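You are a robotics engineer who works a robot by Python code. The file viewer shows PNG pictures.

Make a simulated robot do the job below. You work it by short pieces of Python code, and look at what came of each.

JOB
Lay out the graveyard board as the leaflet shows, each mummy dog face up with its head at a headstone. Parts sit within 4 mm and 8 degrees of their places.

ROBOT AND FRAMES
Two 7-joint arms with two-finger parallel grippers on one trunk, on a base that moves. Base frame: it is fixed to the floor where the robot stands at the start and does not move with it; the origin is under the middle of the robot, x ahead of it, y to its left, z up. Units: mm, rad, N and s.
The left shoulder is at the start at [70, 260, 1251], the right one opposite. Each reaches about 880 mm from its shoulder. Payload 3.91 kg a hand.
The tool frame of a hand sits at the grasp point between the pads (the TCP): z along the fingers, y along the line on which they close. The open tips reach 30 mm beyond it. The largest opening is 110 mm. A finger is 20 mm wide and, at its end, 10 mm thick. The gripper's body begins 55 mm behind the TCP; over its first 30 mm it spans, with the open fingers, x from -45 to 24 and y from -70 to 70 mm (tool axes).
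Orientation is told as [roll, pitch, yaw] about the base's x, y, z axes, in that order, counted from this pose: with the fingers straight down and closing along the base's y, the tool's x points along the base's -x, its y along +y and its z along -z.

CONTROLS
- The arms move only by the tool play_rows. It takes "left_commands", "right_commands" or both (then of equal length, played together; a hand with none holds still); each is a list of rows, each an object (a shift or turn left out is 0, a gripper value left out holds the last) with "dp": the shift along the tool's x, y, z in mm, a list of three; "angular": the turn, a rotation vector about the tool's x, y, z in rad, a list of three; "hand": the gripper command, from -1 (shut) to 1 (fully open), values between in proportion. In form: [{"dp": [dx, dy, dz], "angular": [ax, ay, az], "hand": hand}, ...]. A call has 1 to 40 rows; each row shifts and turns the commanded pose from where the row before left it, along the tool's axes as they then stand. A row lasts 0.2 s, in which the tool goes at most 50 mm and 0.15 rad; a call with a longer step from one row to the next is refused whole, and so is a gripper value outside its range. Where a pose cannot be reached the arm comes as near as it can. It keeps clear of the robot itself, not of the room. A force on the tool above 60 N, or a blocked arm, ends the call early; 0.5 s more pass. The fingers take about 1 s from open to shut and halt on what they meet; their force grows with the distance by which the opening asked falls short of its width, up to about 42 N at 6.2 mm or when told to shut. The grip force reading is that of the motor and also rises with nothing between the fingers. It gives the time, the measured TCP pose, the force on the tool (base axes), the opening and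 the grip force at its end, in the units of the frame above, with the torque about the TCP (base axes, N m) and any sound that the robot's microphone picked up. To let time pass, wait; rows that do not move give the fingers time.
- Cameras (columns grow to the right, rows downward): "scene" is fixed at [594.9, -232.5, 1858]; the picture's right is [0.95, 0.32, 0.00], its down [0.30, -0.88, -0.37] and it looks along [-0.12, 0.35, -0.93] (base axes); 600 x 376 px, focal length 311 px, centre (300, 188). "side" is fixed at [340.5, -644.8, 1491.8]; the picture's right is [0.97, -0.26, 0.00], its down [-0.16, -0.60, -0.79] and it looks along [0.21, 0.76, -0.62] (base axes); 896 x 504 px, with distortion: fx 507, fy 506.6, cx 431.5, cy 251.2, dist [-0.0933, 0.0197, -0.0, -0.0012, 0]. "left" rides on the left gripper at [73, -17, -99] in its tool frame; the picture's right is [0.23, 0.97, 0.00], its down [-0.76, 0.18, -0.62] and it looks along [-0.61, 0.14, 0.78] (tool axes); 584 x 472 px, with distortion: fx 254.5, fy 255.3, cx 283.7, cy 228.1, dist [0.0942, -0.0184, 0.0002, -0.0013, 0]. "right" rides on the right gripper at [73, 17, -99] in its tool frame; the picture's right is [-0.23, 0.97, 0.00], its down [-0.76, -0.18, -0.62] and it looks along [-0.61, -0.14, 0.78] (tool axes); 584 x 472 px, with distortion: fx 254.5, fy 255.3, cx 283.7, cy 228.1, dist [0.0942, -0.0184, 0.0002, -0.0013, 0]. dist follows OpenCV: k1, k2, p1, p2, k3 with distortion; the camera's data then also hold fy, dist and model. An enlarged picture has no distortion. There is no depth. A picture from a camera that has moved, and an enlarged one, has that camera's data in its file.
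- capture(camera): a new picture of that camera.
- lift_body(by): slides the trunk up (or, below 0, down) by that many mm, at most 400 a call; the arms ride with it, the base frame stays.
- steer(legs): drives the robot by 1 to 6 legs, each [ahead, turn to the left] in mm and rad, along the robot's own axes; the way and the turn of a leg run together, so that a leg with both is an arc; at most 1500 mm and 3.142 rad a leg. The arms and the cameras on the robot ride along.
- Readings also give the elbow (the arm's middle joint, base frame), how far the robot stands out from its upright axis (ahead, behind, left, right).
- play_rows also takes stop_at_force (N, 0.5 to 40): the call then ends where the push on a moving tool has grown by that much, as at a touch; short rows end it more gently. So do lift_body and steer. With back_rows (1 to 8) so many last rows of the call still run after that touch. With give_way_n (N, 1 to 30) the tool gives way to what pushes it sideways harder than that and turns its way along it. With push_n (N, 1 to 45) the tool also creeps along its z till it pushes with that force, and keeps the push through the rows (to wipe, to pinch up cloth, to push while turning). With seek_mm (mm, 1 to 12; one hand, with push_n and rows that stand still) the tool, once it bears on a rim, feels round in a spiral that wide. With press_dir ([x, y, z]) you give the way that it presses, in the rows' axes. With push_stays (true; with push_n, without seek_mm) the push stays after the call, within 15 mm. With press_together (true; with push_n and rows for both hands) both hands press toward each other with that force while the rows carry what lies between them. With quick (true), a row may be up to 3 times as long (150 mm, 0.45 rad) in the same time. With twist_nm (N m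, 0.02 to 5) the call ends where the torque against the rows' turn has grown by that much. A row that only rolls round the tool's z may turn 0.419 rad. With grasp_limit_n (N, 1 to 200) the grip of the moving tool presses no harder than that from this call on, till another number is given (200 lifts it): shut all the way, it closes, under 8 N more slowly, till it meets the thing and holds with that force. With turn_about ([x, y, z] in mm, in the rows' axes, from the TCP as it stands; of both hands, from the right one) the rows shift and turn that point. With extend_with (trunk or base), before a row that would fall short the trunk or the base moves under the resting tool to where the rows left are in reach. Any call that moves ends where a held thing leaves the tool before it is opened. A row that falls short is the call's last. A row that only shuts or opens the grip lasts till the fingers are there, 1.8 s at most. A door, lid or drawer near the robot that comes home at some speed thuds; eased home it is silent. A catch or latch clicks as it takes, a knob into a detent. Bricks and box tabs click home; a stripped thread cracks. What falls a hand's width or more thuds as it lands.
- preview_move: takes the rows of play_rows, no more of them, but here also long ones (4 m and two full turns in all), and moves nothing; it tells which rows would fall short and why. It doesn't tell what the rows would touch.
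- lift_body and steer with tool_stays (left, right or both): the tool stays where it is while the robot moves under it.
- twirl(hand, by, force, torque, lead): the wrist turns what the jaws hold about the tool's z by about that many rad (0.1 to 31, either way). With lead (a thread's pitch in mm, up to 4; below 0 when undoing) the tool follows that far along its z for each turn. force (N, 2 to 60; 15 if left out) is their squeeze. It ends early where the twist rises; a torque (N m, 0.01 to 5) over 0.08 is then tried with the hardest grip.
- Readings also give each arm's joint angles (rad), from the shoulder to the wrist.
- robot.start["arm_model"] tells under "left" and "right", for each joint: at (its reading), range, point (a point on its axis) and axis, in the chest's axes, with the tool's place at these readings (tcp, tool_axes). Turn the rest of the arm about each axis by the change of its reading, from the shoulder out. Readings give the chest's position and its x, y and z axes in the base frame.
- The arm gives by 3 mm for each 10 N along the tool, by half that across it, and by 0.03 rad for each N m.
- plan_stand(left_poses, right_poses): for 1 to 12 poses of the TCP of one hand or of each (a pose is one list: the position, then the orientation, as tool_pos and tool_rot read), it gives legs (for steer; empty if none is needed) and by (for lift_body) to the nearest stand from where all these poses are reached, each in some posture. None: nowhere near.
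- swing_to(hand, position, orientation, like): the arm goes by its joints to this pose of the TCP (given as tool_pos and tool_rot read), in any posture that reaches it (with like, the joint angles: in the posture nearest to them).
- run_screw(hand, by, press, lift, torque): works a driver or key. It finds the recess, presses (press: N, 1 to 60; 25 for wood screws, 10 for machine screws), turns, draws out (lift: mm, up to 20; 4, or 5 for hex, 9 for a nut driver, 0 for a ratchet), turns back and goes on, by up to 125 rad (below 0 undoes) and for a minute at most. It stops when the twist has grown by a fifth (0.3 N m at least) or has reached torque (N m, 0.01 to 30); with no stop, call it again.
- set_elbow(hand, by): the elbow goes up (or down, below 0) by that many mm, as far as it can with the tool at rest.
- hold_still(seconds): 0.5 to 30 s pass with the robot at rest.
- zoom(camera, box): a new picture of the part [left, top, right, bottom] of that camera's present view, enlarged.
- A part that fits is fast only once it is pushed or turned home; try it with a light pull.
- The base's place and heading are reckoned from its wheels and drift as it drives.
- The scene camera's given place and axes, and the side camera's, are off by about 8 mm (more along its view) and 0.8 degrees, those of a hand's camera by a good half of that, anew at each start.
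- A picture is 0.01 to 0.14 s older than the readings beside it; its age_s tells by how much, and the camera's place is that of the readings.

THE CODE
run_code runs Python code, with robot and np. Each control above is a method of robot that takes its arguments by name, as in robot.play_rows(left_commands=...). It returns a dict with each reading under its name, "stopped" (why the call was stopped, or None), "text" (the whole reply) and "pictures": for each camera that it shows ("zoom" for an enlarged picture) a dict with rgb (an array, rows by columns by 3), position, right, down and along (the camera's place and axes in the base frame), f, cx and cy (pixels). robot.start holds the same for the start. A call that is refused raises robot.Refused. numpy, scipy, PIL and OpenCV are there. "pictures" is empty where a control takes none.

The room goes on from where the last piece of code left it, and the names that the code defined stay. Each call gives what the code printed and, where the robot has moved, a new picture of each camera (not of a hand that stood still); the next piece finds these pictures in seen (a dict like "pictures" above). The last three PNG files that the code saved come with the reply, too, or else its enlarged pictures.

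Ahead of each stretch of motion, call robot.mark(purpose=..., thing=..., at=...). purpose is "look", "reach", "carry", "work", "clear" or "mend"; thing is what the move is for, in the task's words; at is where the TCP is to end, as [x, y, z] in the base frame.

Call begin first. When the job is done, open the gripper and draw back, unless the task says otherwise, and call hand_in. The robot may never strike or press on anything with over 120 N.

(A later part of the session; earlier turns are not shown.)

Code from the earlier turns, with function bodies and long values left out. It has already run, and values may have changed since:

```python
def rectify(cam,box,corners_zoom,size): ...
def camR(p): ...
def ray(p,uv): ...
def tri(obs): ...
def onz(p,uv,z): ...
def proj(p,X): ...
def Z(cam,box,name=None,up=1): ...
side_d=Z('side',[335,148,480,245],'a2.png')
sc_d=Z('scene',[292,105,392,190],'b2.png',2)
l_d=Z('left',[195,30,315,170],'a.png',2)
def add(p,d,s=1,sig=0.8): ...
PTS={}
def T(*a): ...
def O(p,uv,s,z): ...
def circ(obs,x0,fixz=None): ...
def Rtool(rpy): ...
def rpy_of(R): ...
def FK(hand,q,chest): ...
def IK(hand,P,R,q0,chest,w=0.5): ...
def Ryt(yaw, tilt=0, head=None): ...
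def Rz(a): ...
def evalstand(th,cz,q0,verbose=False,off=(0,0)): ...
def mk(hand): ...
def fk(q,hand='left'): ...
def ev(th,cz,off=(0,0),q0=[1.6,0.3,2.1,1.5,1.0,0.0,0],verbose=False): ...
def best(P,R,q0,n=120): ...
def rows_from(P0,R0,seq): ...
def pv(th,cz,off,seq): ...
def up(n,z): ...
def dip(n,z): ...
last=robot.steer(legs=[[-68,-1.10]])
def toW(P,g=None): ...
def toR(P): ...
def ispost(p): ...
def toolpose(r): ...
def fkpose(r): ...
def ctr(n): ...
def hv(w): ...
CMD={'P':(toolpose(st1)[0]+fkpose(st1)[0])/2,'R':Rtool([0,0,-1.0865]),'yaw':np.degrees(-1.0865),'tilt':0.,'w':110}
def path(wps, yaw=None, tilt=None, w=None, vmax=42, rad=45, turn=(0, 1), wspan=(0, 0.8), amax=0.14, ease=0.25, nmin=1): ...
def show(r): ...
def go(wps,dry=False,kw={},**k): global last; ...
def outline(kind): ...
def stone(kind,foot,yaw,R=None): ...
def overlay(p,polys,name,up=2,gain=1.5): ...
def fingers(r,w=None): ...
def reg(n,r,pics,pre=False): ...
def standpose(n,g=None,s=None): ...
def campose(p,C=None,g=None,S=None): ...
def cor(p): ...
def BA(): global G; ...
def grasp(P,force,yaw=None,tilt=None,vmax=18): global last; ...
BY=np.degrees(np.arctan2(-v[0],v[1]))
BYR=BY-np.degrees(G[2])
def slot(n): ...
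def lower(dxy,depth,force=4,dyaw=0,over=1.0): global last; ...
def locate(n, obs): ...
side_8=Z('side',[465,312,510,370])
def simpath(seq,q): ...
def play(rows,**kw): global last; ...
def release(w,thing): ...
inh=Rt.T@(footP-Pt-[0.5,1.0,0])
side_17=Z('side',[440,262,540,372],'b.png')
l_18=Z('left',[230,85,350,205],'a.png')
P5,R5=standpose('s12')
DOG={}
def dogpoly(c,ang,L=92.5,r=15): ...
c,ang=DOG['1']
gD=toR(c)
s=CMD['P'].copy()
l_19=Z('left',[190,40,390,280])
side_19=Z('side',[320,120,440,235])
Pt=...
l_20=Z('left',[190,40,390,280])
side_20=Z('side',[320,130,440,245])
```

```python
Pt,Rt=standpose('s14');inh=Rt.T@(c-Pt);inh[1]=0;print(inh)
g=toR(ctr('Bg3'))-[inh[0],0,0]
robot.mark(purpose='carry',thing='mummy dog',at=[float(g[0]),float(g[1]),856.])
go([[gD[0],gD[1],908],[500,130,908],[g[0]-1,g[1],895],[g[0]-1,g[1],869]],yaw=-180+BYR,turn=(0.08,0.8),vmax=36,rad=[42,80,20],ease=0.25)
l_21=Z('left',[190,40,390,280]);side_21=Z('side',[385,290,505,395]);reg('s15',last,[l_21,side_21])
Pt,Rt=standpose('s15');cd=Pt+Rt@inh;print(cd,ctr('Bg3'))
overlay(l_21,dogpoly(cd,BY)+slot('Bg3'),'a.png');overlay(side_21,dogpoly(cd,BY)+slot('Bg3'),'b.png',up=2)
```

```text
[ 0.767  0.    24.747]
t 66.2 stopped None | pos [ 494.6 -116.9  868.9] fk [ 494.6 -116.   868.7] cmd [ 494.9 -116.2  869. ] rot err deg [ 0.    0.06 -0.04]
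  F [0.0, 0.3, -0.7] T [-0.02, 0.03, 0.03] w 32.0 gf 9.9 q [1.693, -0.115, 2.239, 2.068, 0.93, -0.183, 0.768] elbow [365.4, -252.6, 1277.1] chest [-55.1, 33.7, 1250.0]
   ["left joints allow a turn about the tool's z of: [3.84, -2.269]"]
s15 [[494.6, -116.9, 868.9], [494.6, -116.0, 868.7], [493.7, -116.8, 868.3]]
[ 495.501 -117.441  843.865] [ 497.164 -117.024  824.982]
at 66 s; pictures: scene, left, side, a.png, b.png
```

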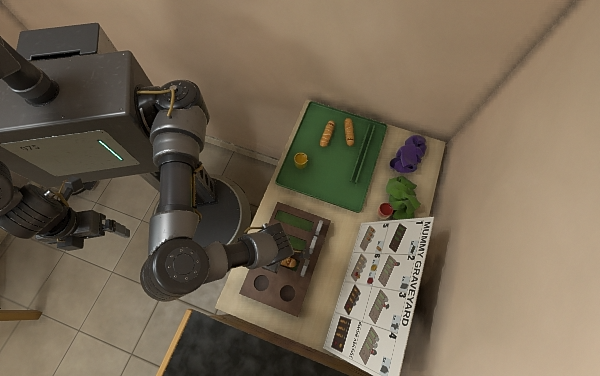

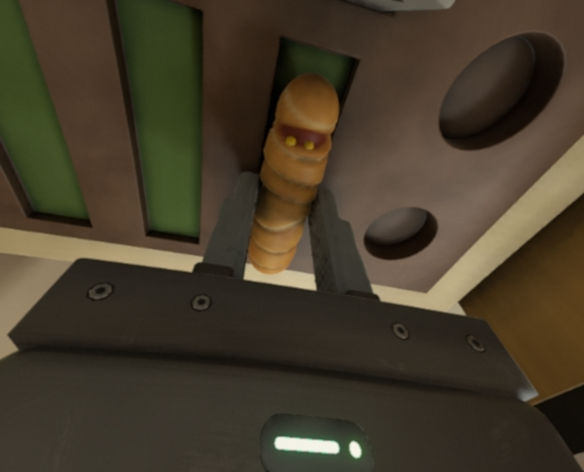

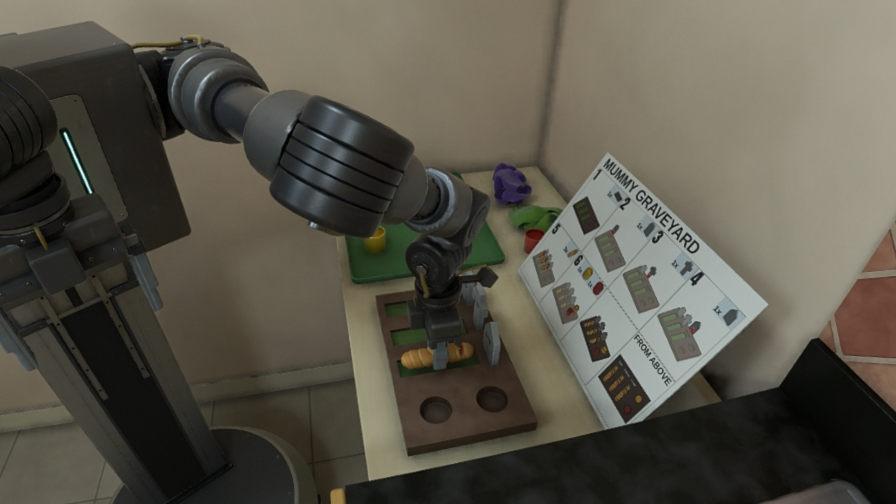

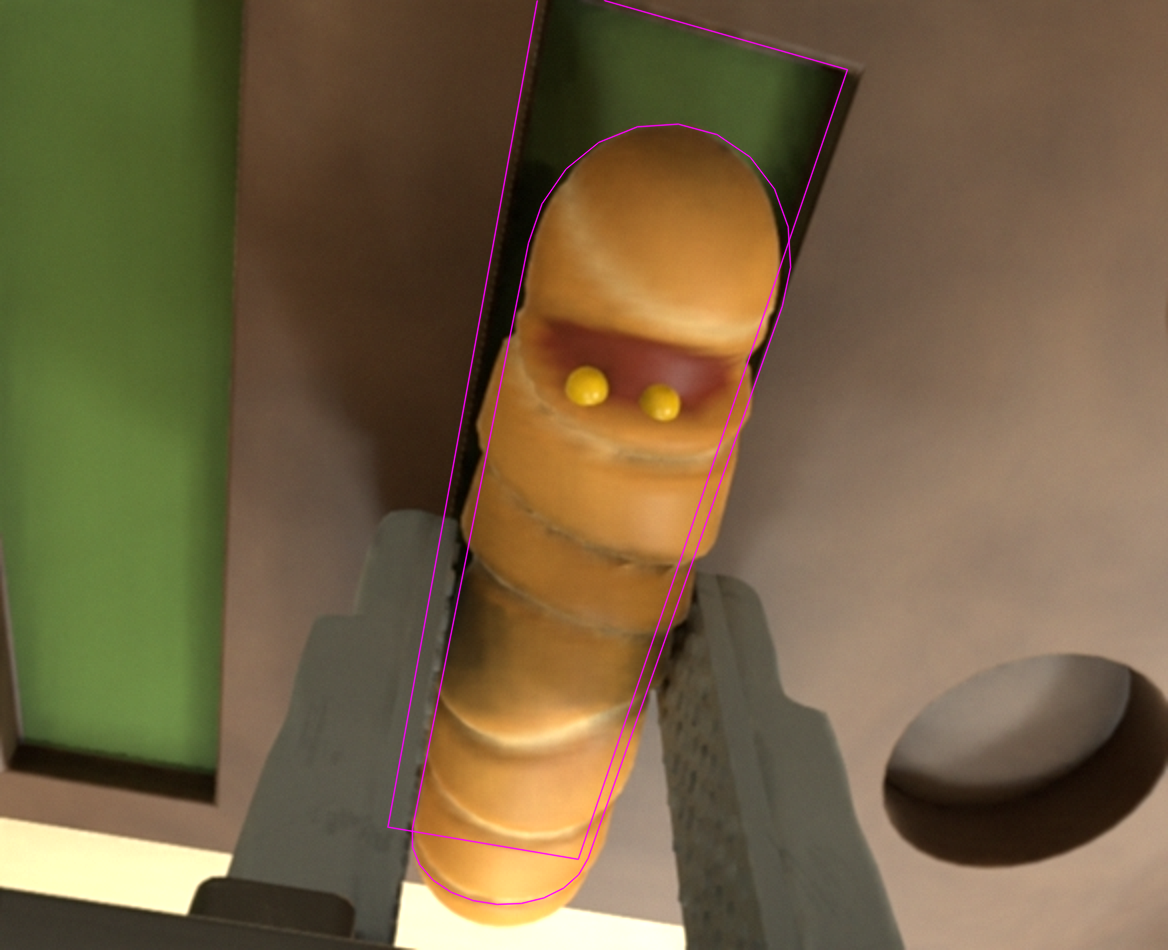

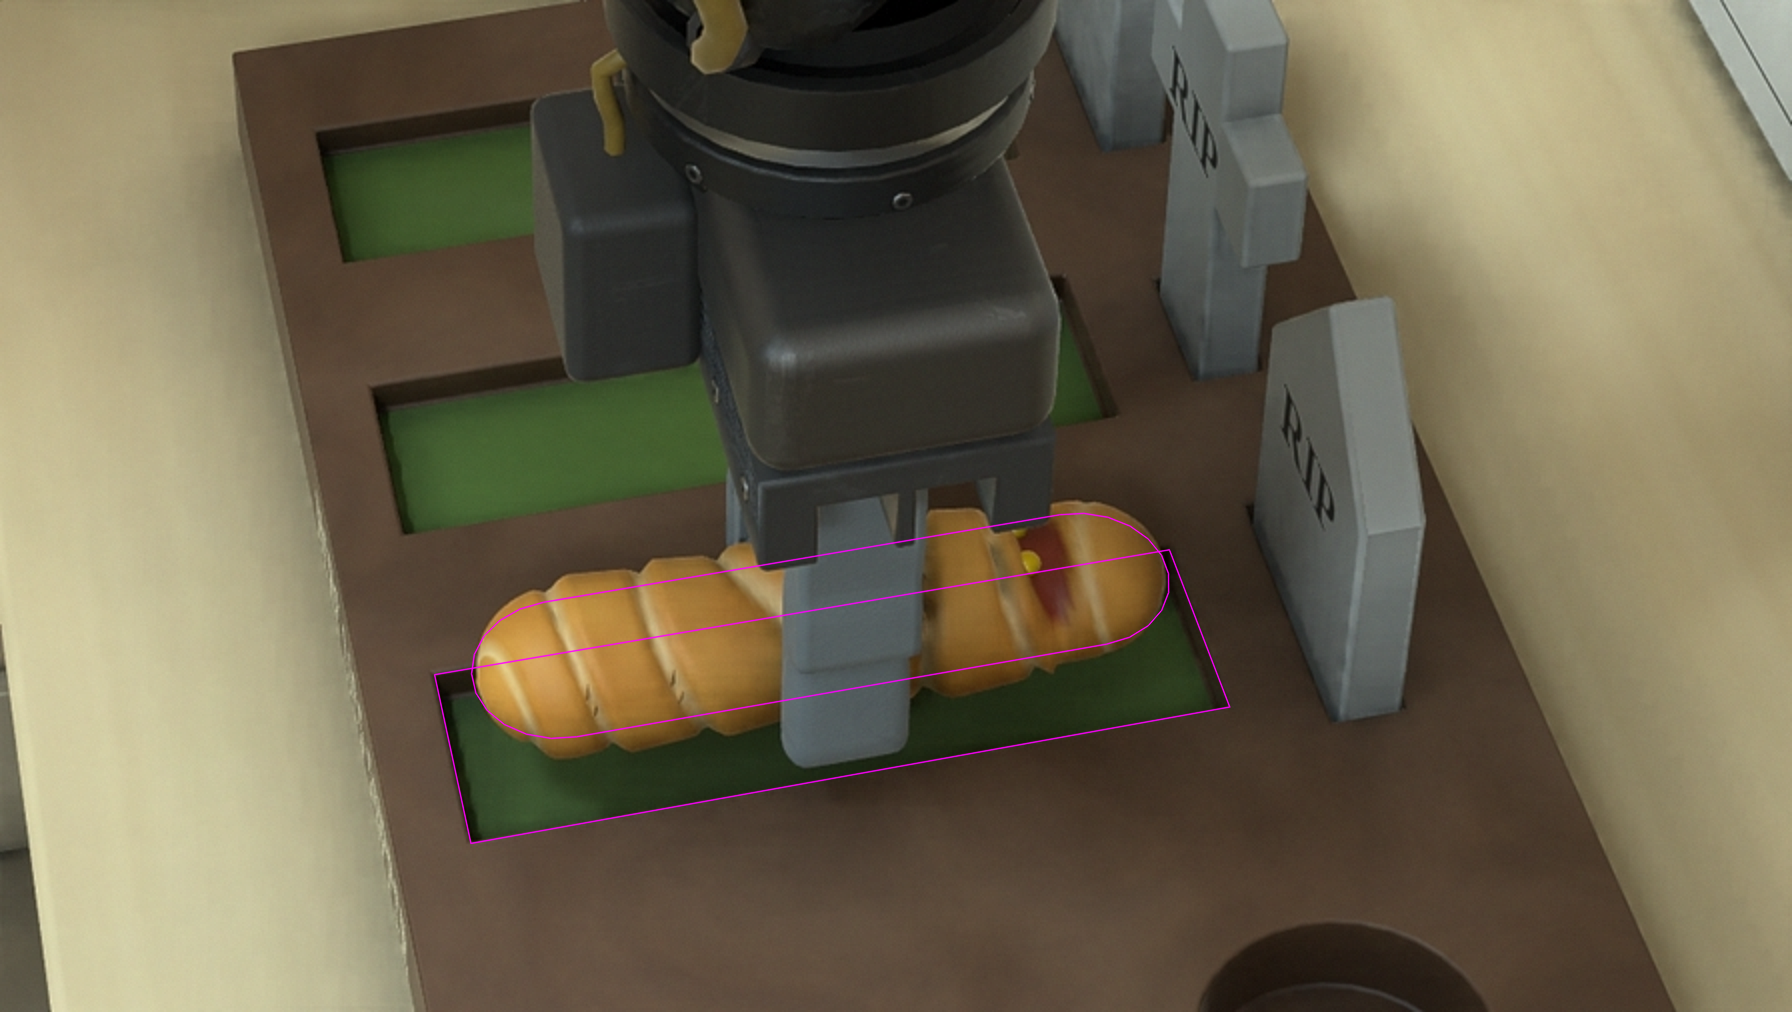

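```python
Pt,Rt=locate('s15',[(l_21,{'Bg3c':(860,70),'Bg2d':(216,804),'Bg2a':(2,770)},2)]);cd=Pt+Rt@inh;d=ctr('Bg3')-cd;print(d,Pt)
CMD['P']=toR(Pt)
lower(d[:2],Pt[2]-855.6,force=3,over=0.5)
side_22=Z('side',[385,290,505,395],'b.png',2)
```

```text
off [-0.244  1.075 -1.633] res 0.9068225348004688
[  1.905  -0.655 -17.25 ] [ 494.513 -116.322  866.98 ]
t 67.6 stopped None | pos [ 496.6 -116.8  857.9] fk [ 496.5 -116.7  857.6] cmd [ 496.  -116.1  855.1] rot err deg [-0.   -0.06 -0.04]
  F [0.6, -0.5, 0.3] T [-0.02, -0.07, -0.02] w 32.0 gf 10.5 q [1.667, -0.11, 2.248, 2.04, 0.923, -0.195, 0.785] elbow [370.4, -252.6, 1266.0] chest [-55.3, 33.6, 1250.0]
   ["left joints allow a turn about the tool's z of: [3.84, -2.269]"]
at 68 s; pictures: scene, left, side, b.png
```

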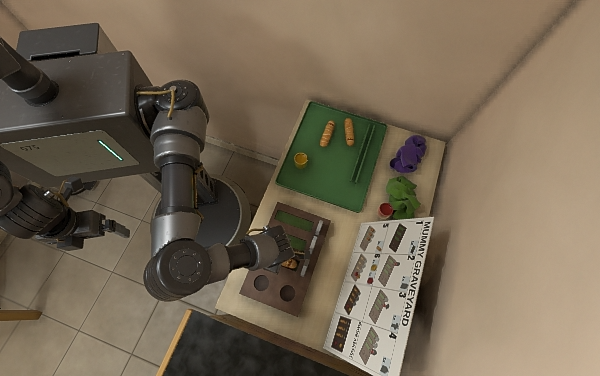

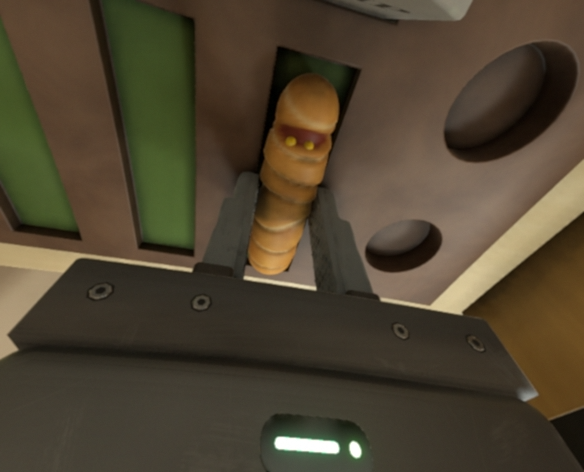

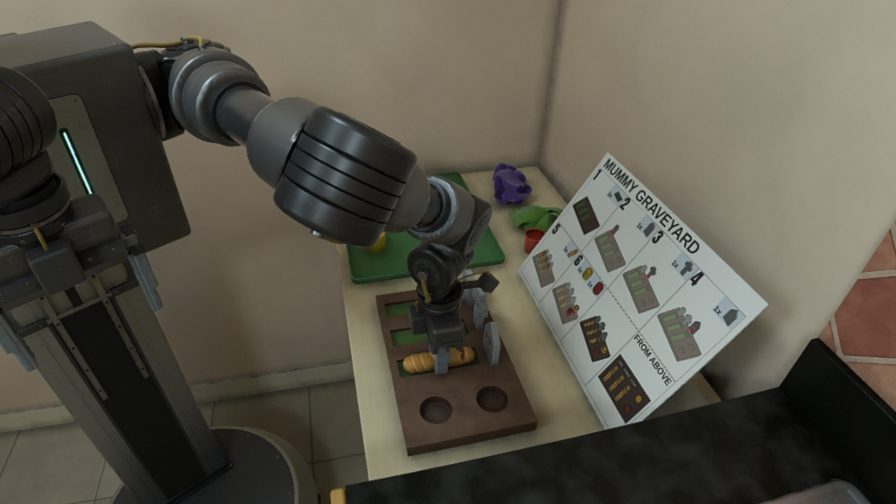

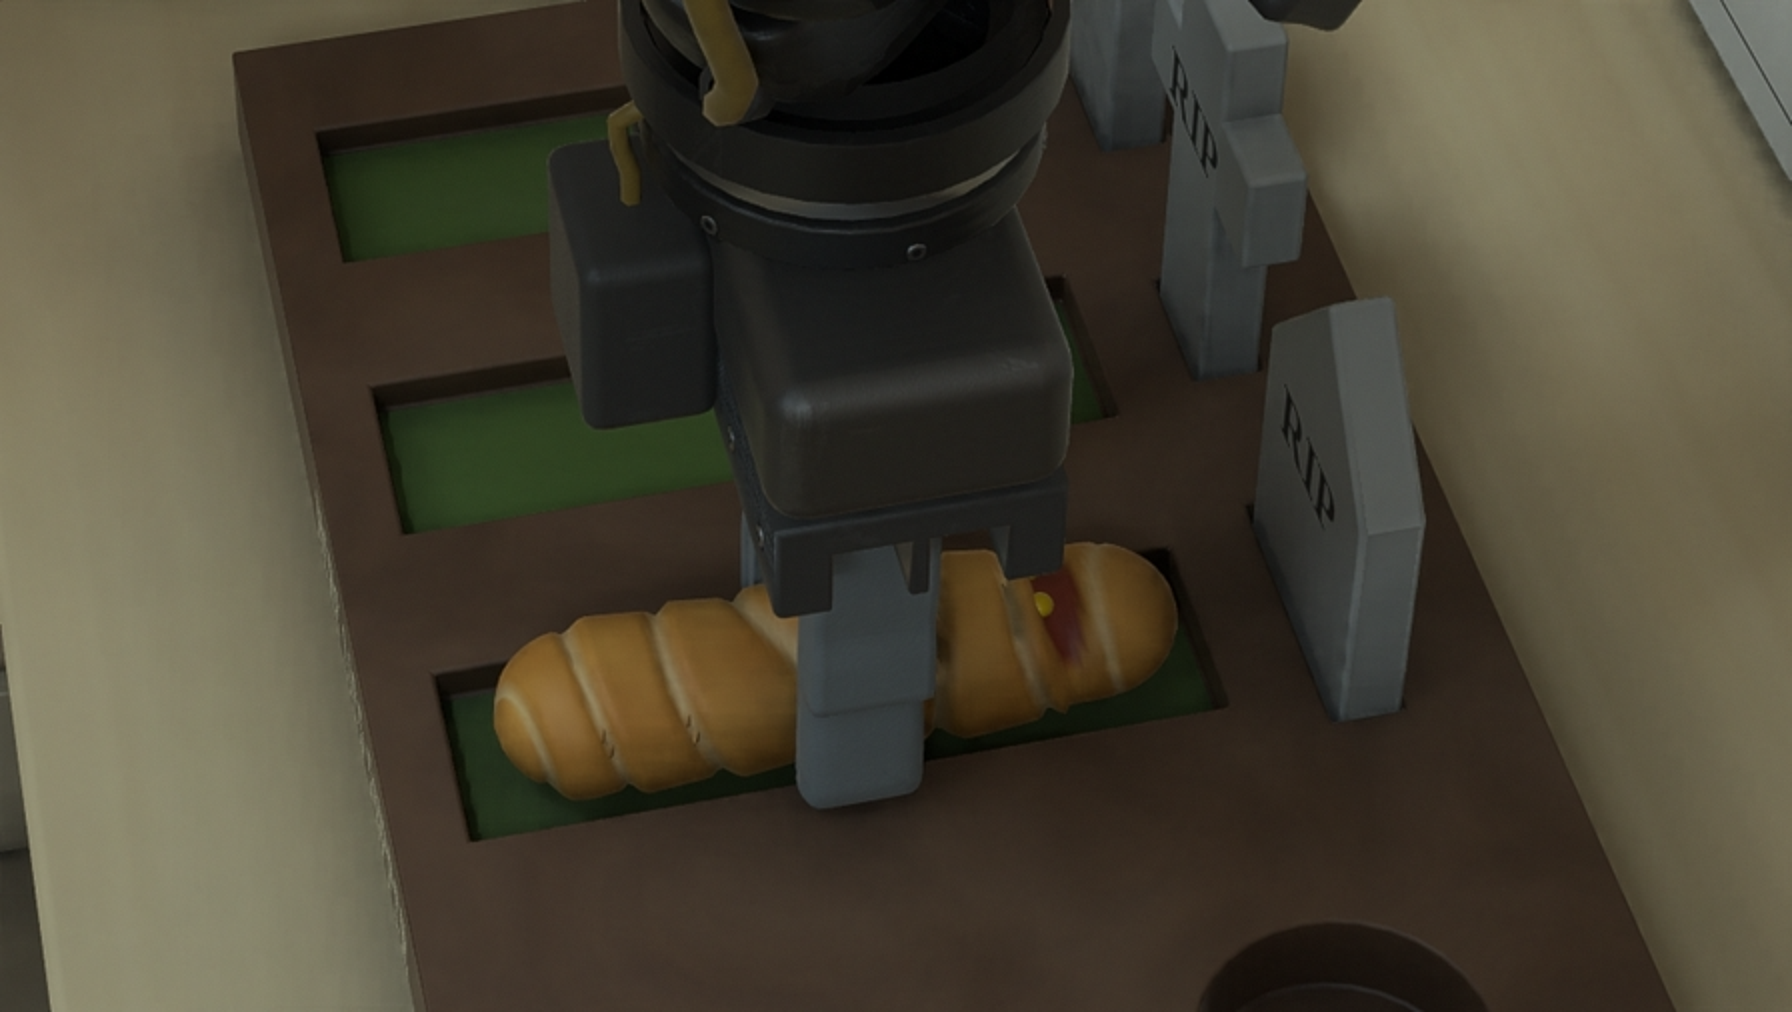

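```python
play([{'dp':[0,0,0.9]}]*4,stop_at_force=2.5);show(last)
side_23=Z('side',[385,290,505,395],'b.png',2);l_22=Z('left',[190,40,390,280],'a.png',2);reg('s16',last,[side_23,l_22])
```

```text
t 68.6 stopped stopped in row 3 (left hand): the force on the tool changed by as much as was asked; the commanded pose now lies on the row's line, as far along as the tool got | pos [ 496.5 -116.9  857.9] fk [ 496.5 -116.8  857.6] cmd [ 496.  -116.1  855.1] rot err deg [-0.   -0.06 -0.04]
  F [-0.8, -0.2, -0.3] T [0.01, -0.03, 0.0] w 32.0 gf 9.9 q [1.667, -0.11, 2.248, 2.04, 0.923, -0.195, 0.785] elbow [370.4, -252.6, 1266.0] chest [-55.3, 33.6, 1249.9]
   ["left joints allow a turn about the tool's z of: [3.84, -2.269]", "stopped in row 3 (left hand): the force on the tool changed by as much as was asked; the commanded pose now lies on the row's line, as far along as the tool got"]
s16 [[496.5, -116.9, 857.9], [496.5, -116.8, 857.6], [495.3, -117.4, 856.8]]
at 69 s; pictures: scene, side, b.png, a.png
```

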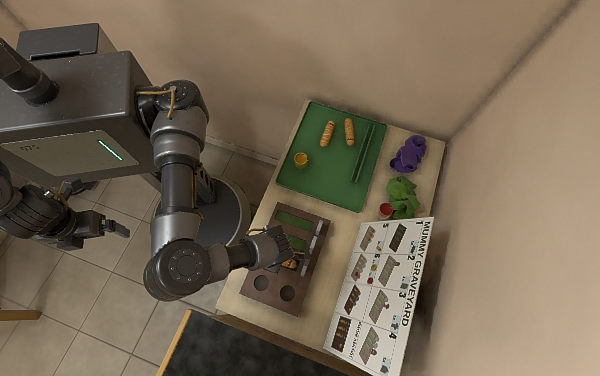

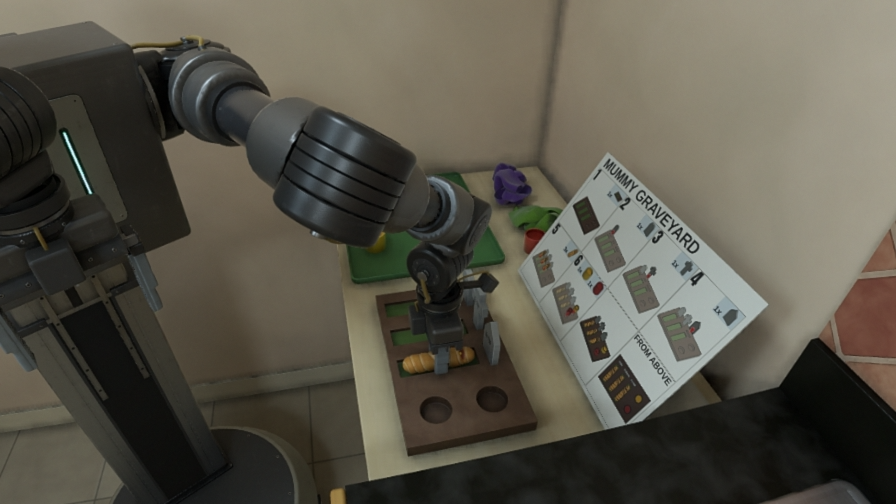

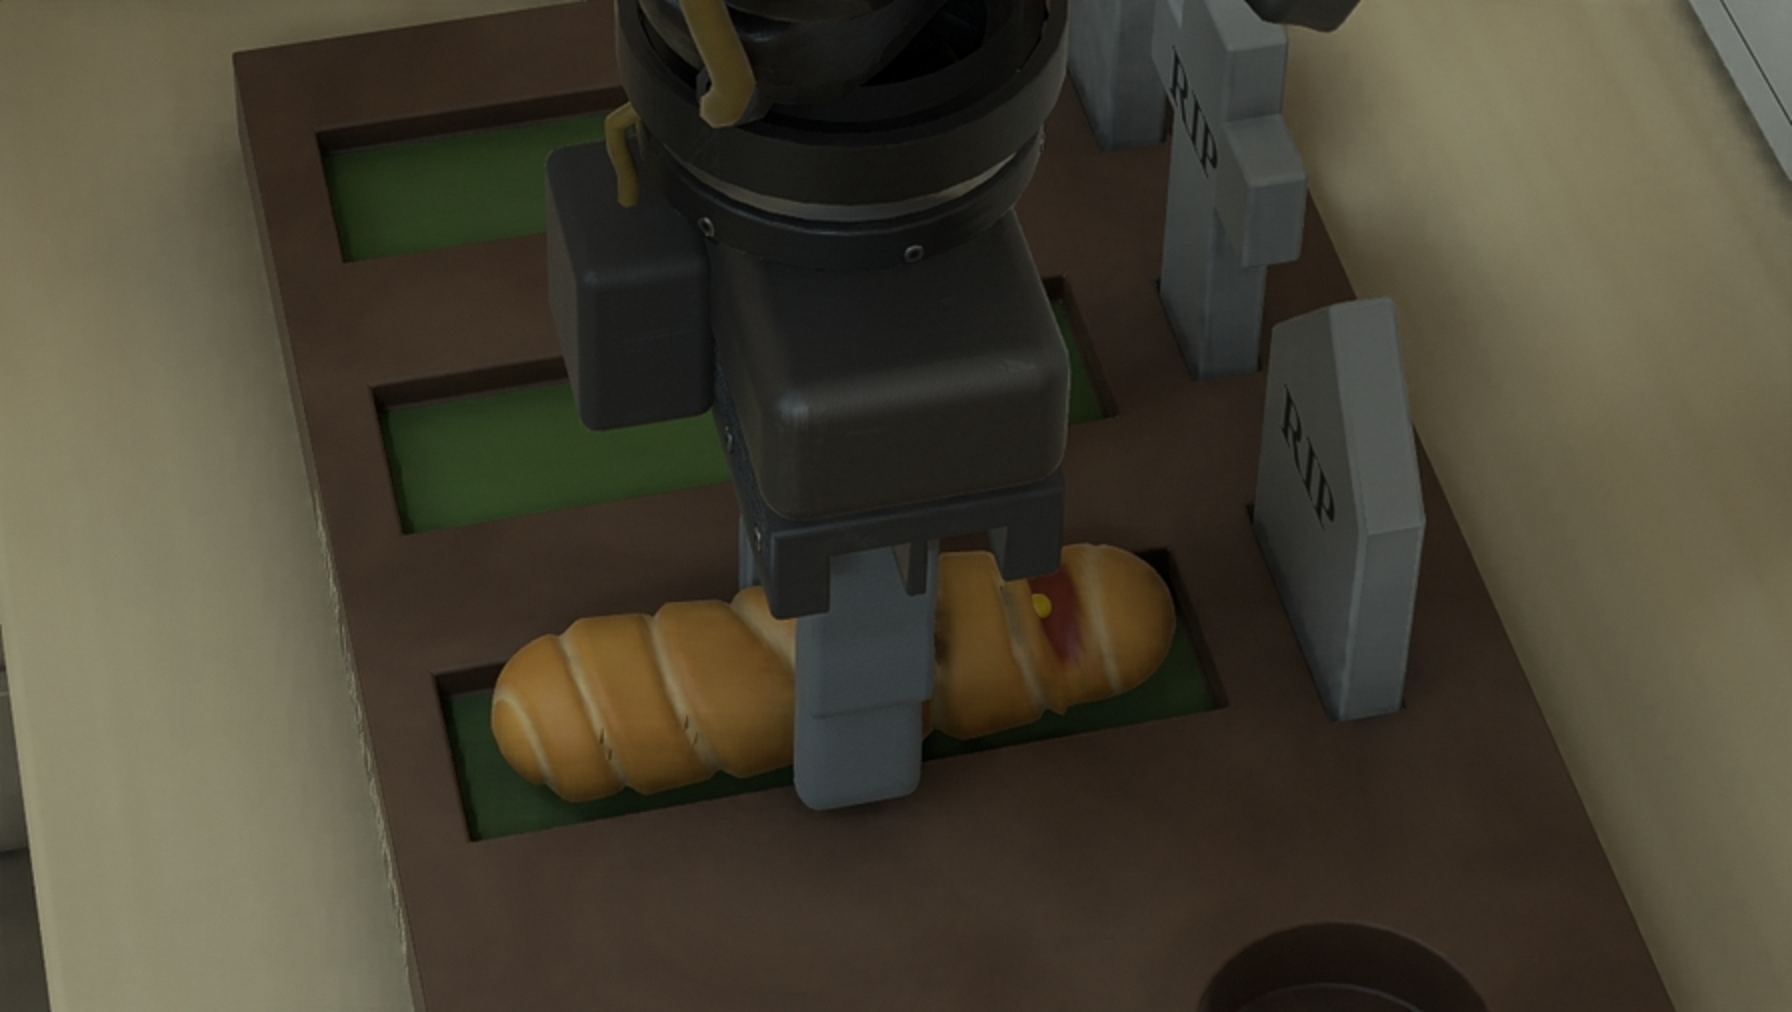

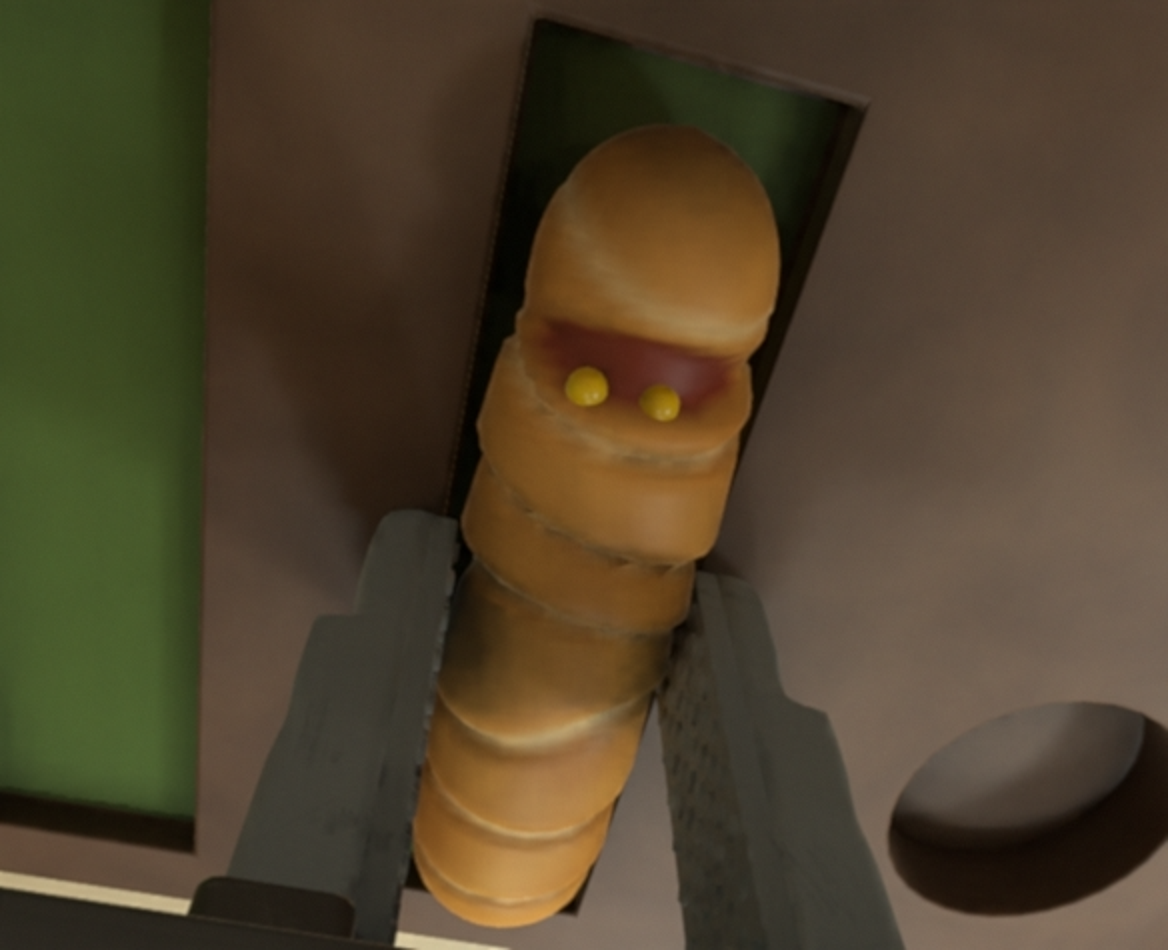

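```python
CMD['P']=np.array([495.8,-116.4,856.0])
release(50,'mummy dog')
c,ang=DOG['2'];gD=toR(c);gD[2]=844
s=CMD['P'].copy()
robot.mark(purpose='reach',thing='mummy dog',at=[float(v) for v in gD])
go([[s[0],s[1],902],[gD[0],gD[1],905],gD],yaw=ang-180,turn=(0.08,0.85),vmax=38,rad=[26,30],ease=0.25)
l_23=Z('left',[190,40,390,280]);side_24=Z('side',[335,130,455,245]);reg('s17',last,[l_23,side_24])
overlay(l_23,dogpoly(c,ang)+fingers(last),'a.png');overlay(side_24,dogpoly(c,ang)+fingers(last),'b.png',up=1)
sc_5=Z('scene',[250,198,340,285]);overlay(sc_5,dogpoly(ctr('Bg3')+[0,0,5],BY),'c.png')
```

```text
released 50.2 None
t 73.9 stopped None | pos [517.2 401.7 844.1] fk [517.  401.9 844.2] cmd [515.2 399.1 844. ] rot err deg [0.12 0.05 0.21]
  F [0.3, -0.5, 0.3] T [-0.01, 0.0, -0.01] w 50.2 gf 0.0 q [1.751, 1.351, 2.014, 1.707, 0.951, -0.04, 1.157] elbow [567.5, 214.8, 1247.3] chest [-55.0, 33.8, 1250.8]
   ["left joints allow a turn about the tool's z of: [4.189, -1.92]"]
s17 [[517.2, 401.7, 844.1], [517.0, 401.9, 844.2], [516.5, 402.7, 844.0]]
at 74 s; pictures: scene, left, side, a.png, b.png, c.png
```

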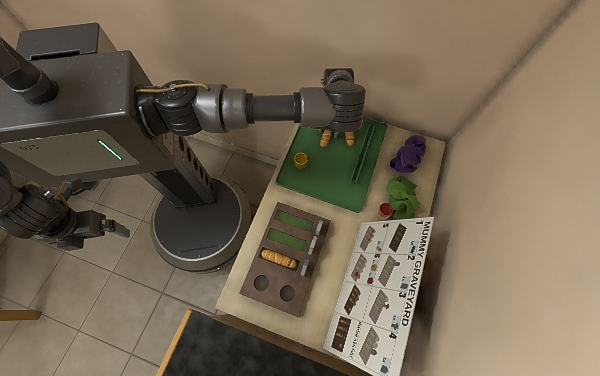

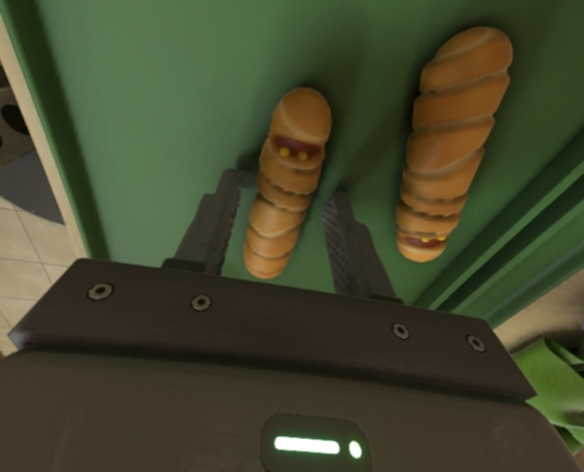

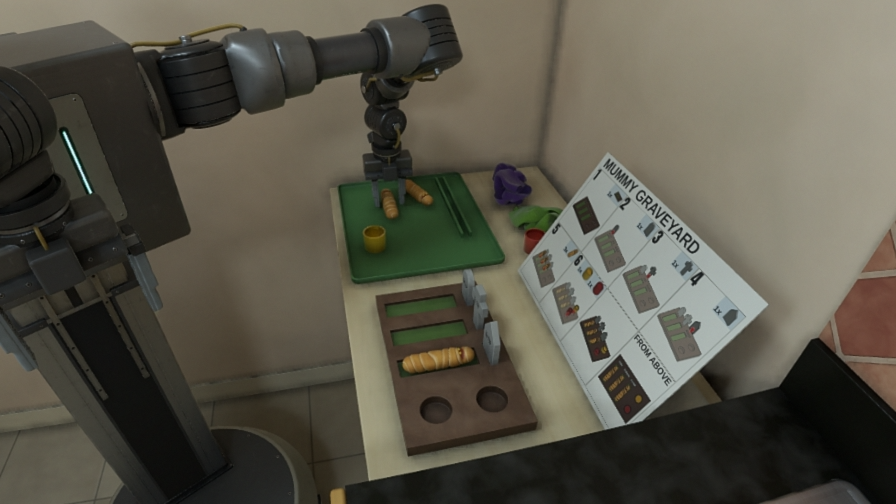

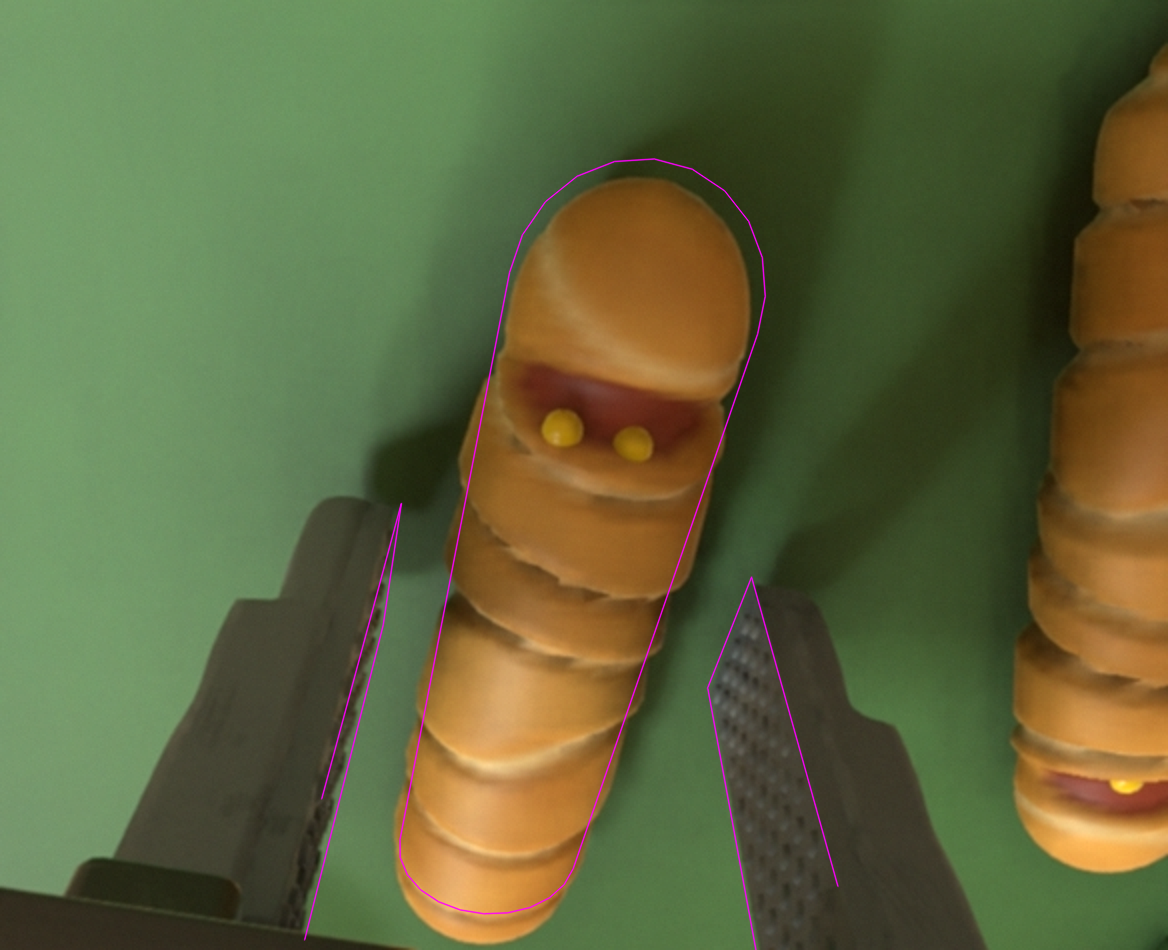

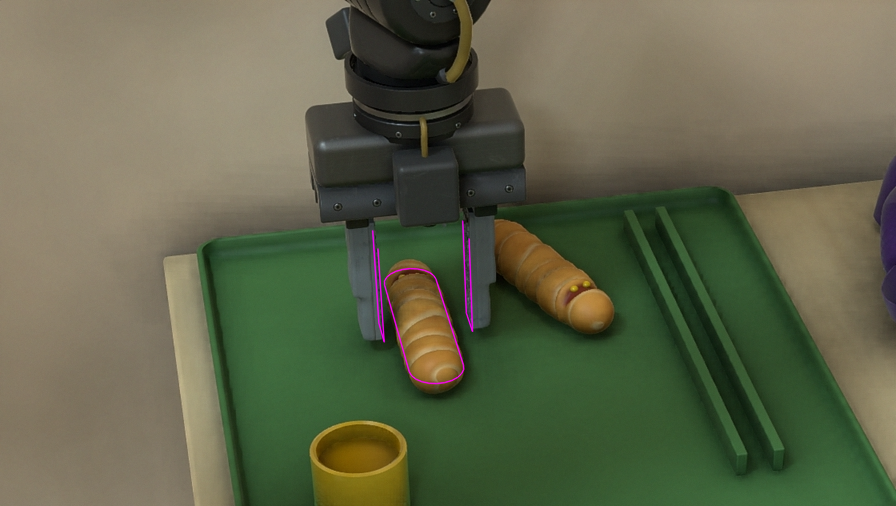

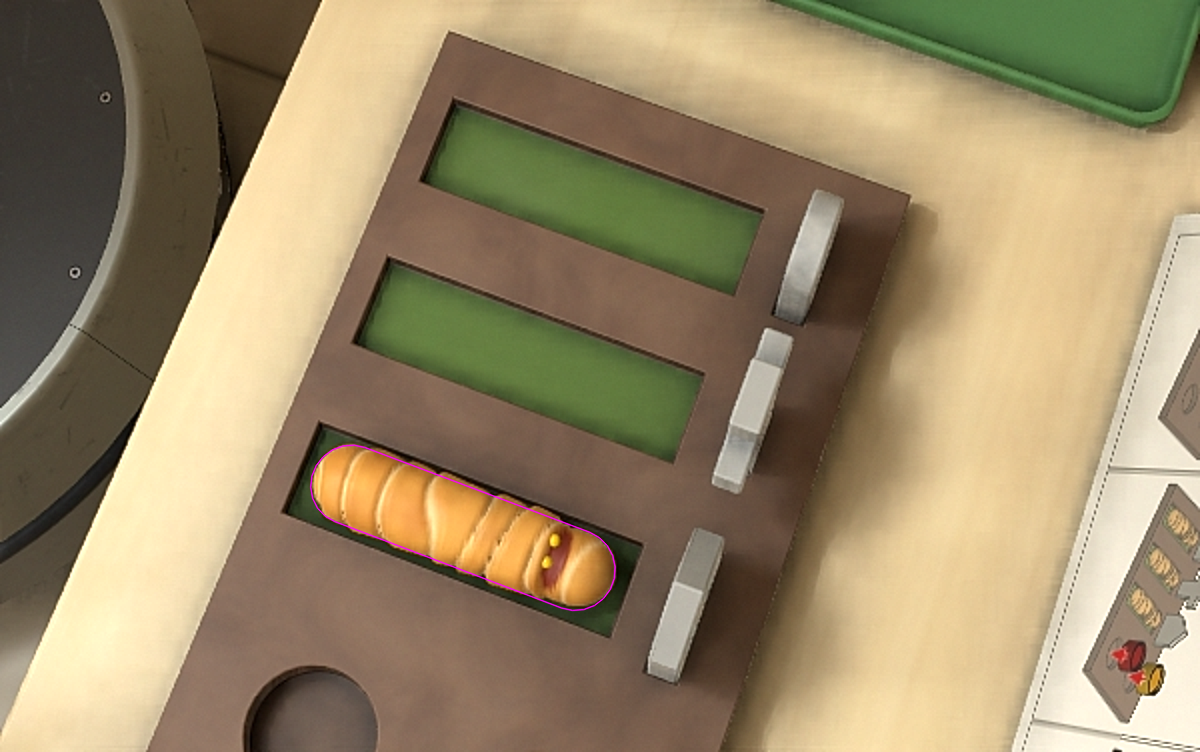

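```python
def eye_tool(p,uv,zt):
    P,R=standpose(p['stand']);o,d=ray(cor(p),((uv[0]+.5)/2,(uv[1]+.5)/2));o=R.T@(o-P);d=R.T@d
    return o+d*(zt-o[2])/d[2]
ref=eye_tool(l_20,(623.5,394),14.0);now=eye_tool(l_23,(597.5,435),14.8);print(ref,now)
Pt,Rt=standpose('s17');CMD['P']=toR(Pt)
dd=Rt@np.r_[(now-ref)[:2],0];print(dd)
grasp(np.r_[CMD['P'][:2]+dd[:2],843.5],10,vmax=14)
assert 29<last['left_grip_width']<35
g=toR(ctr('Bg2'))-[0.8,0,0];s=CMD['P'].copy()
robot.mark(purpose='carry',thing='mummy dog',at=[float(g[0]),float(g[1]),856.])
go([[s[0],s[1],903],[g[0]+0.5,g[1]+1,897],[g[0]+0.5,g[1]+1,869]],yaw=-180+BYR,turn=(0.1,0.8),vmax=36,rad=[30,20],ease=0.25)
l_24=Z('left',[190,40,390,280]);side_25=Z('side',[378,265,498,370]);reg('s18',last,[l_24,side_25])
Pt,Rt=standpose('s18');cd=Pt+Rt@inh;print(cd,ctr('Bg2'))
overlay(l_24,dogpoly(cd,BY)+slot('Bg2'),'a.png');overlay(side_25,dogpoly(cd,BY)+slot('Bg2'),'b.png',up=1)
```

```text
[36.618 -1.647 14.   ] [31.042 -3.184 14.8  ]
[-1.741 -5.515 -0.008]
t 76.1 stopped None | pos [516.5 395.3 843.3] fk [515.5 395.  843.9] cmd [515.2 396.6 843.5] rot err deg [0.12 0.17 0.21]
  F [0.8, -0.2, 0.5] T [-0.03, -0.01, 0.05] w 32.3 gf 10.1 q [1.754, 1.337, 2.018, 1.73, 0.944, -0.049, 1.152] elbow [566.0, 213.6, 1247.5] chest [-55.0, 33.7, 1250.8]
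   ['left_mean force: [0.01, -0.07, -0.09]', 'right_mean force: [-0.07, -0.11, 0.0]', "left joints allow a turn about the tool's z of: [4.189, -1.92]"]
t 81.0 stopped None | pos [498.9 -48.  867.2] fk [499.3 -47.3 867.9] cmd [499.2 -45.1 869. ] rot err deg [ 0.    0.06 -0.04]
  F [0.0, 0.0, -1.0] T [0.02, 0.0, 0.03] w 32.3 gf 10.3 q [1.665, 0.04, 2.211, 2.173, 0.97, -0.267, 0.518] elbow [416.4, -222.4, 1267.4] chest [-55.2, 33.4, 1250.4]
   ["left joints allow a turn about the tool's z of: [3.491, -2.443]"]
s18 [[498.9, -48.0, 867.2], [499.3, -47.3, 867.9], [498.6, -46.7, 867.7]]
[500.266 -48.233 842.862] [500.117 -46.945 824.987]
at 81 s; pictures: scene, left, side, a.png, b.png
```

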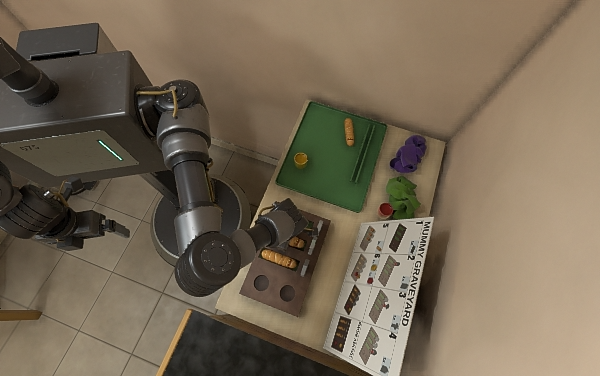

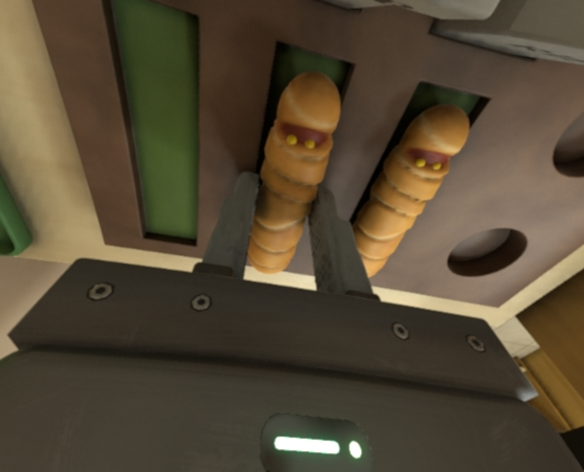

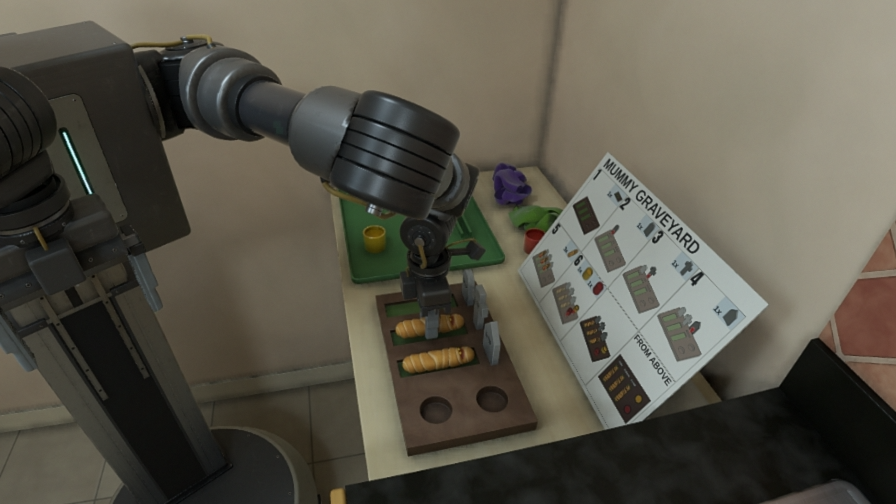

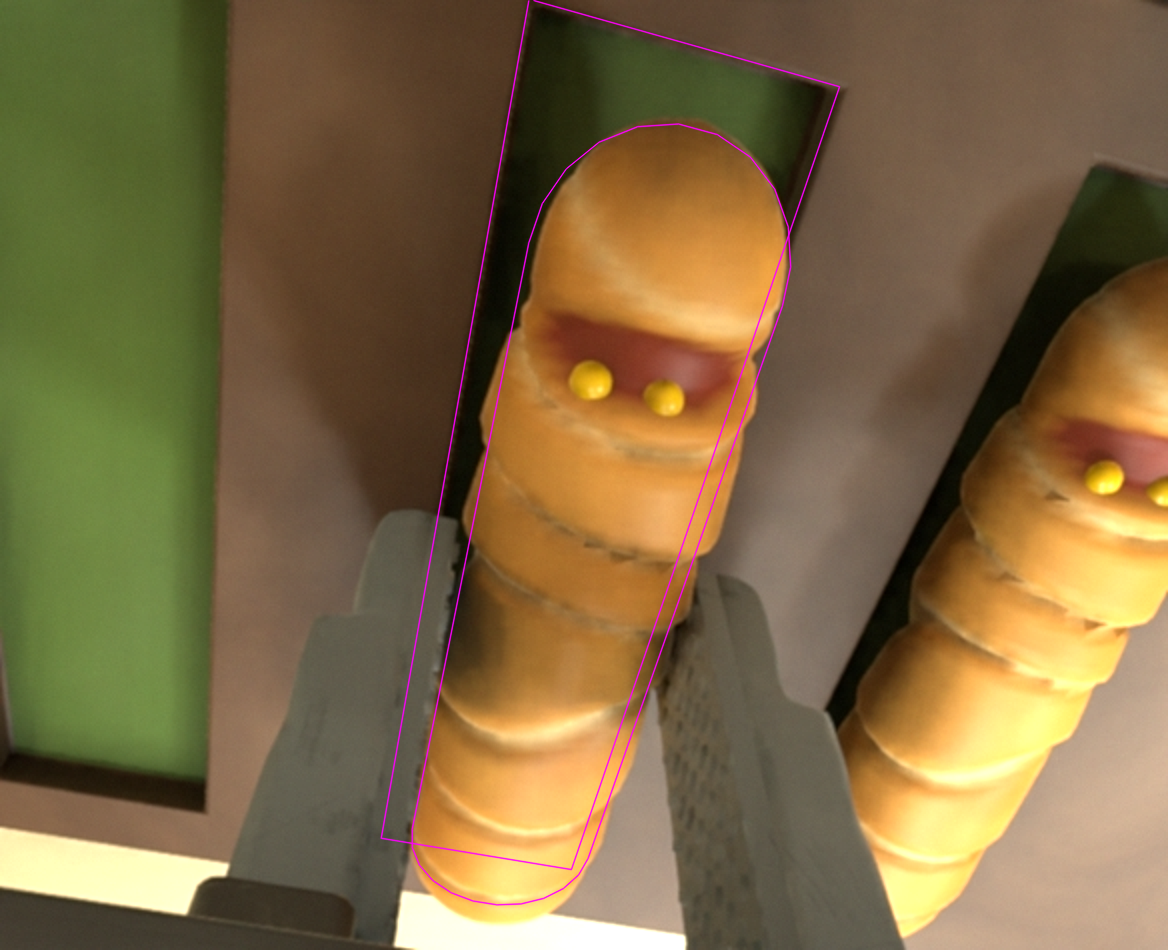

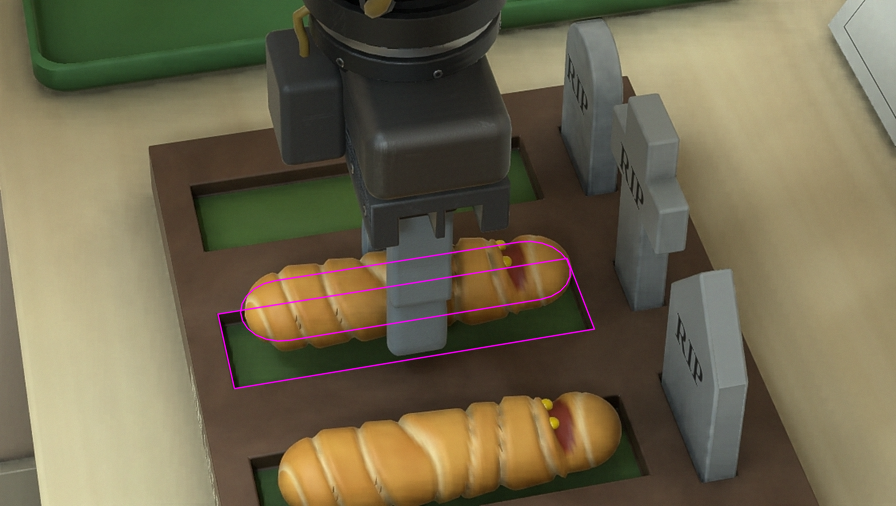

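```python
Pt,Rt=locate('s18',[(l_24,{'Bg2c':(844,89),'Bg2b':(530,1),'Bg1d':(205,812),'Bg3b':(1095,160)},2)]);cd=Pt+Rt@(inh+[0.3,0.1,0]);d=ctr('Bg2')-cd;print(d,Pt)
assert np.abs(d[:2]).max()<2.5
CMD['P']=toR(Pt)
lower(d[:2],Pt[2]-855.3,force=3,over=0.5)
assert last['left_tool_pos'][2]<859
side_26=Z('side',[378,265,498,370],'c.png')
CMD['P'][2]=855.8
release(50,'mummy dog')
c,ang=DOG['3'];gD=toR(c);gD[2]=843.5;gD[1]-=2;gD[0]-=0.5
s=CMD['P'].copy()
robot.mark(purpose='reach',thing='mummy dog',at=[float(v) for v in gD])
go([[s[0],s[1],902],[gD[0],gD[1],900],gD],yaw=ang-180,turn=(0.15,0.85),vmax=38,rad=[26,26],ease=0.25)
l_25=Z('left',[190,40,390,280]);reg('s19',last,[l_25])
overlay(l_25,dogpoly(c,ang)+fingers(last),'a.png')
sc_5=Z('scene',[250,198,340,285]);overlay(sc_5,dogpoly(ctr('Bg3')+[0,0,5],BY)+dogpoly(ctr('Bg2')+[0,0,5],BY),'b.png')
```

```text
off [ 0.087  0.273 -0.539] res 1.3986156869532351
[ -0.535   1.131 -17.337] [499.567 -47.917 867.069]
t 83.0 stopped stopped in row 6 (left hand): the force on the tool changed by as much as was asked; the commanded pose now lies on the row's line, as far along as the tool got | pos [499.3 -45.8 858.7] fk [498.5 -45.5 857.2] cmd [498.5 -45.9 854.8] rot err deg [-0.   -0.06 -0.04]
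  F [-0.7, -0.6, 0.8] T [0.0, 0.01, 0.01] w 32.3 gf 10.7 q [1.637, 0.045, 2.224, 2.155, 0.969, -0.286, 0.529] elbow [418.9, -222.6, 1257.0] chest [-55.3, 33.5, 1250.4]
   ["left joints allow a turn about the tool's z of: [3.491, -2.443]", "stopped in row 6 (left hand): the force on the tool changed by as much as was asked; the commanded pose now lies on the row's line, as far along as the tool got"]
released 50.2 None
t 88.0 stopped None | pos [591.2 429.4 842.6] fk [591.7 428.7 843.9] cmd [593.5 429.9 843.5] rot err deg [-0.1   0.27  0.1 ]
  F [0.3, 0.3, 0.1] T [0.01, 0.0, -0.02] w 50.2 gf 0.1 q [1.597, 1.395, 2.149, 1.353, 0.981, 0.133, -1.353] elbow [561.6, 231.3, 1233.0] chest [-54.7, 32.5, 1251.3]
   ["left joints allow a turn about the tool's z of: [1.745, -4.363]"]
s19 [[591.2, 429.4, 842.6], [591.7, 428.7, 843.9], [591.7, 429.6, 843.8]]
at 88 s; pictures: scene, left, side, c.png, a.png, b.png
```

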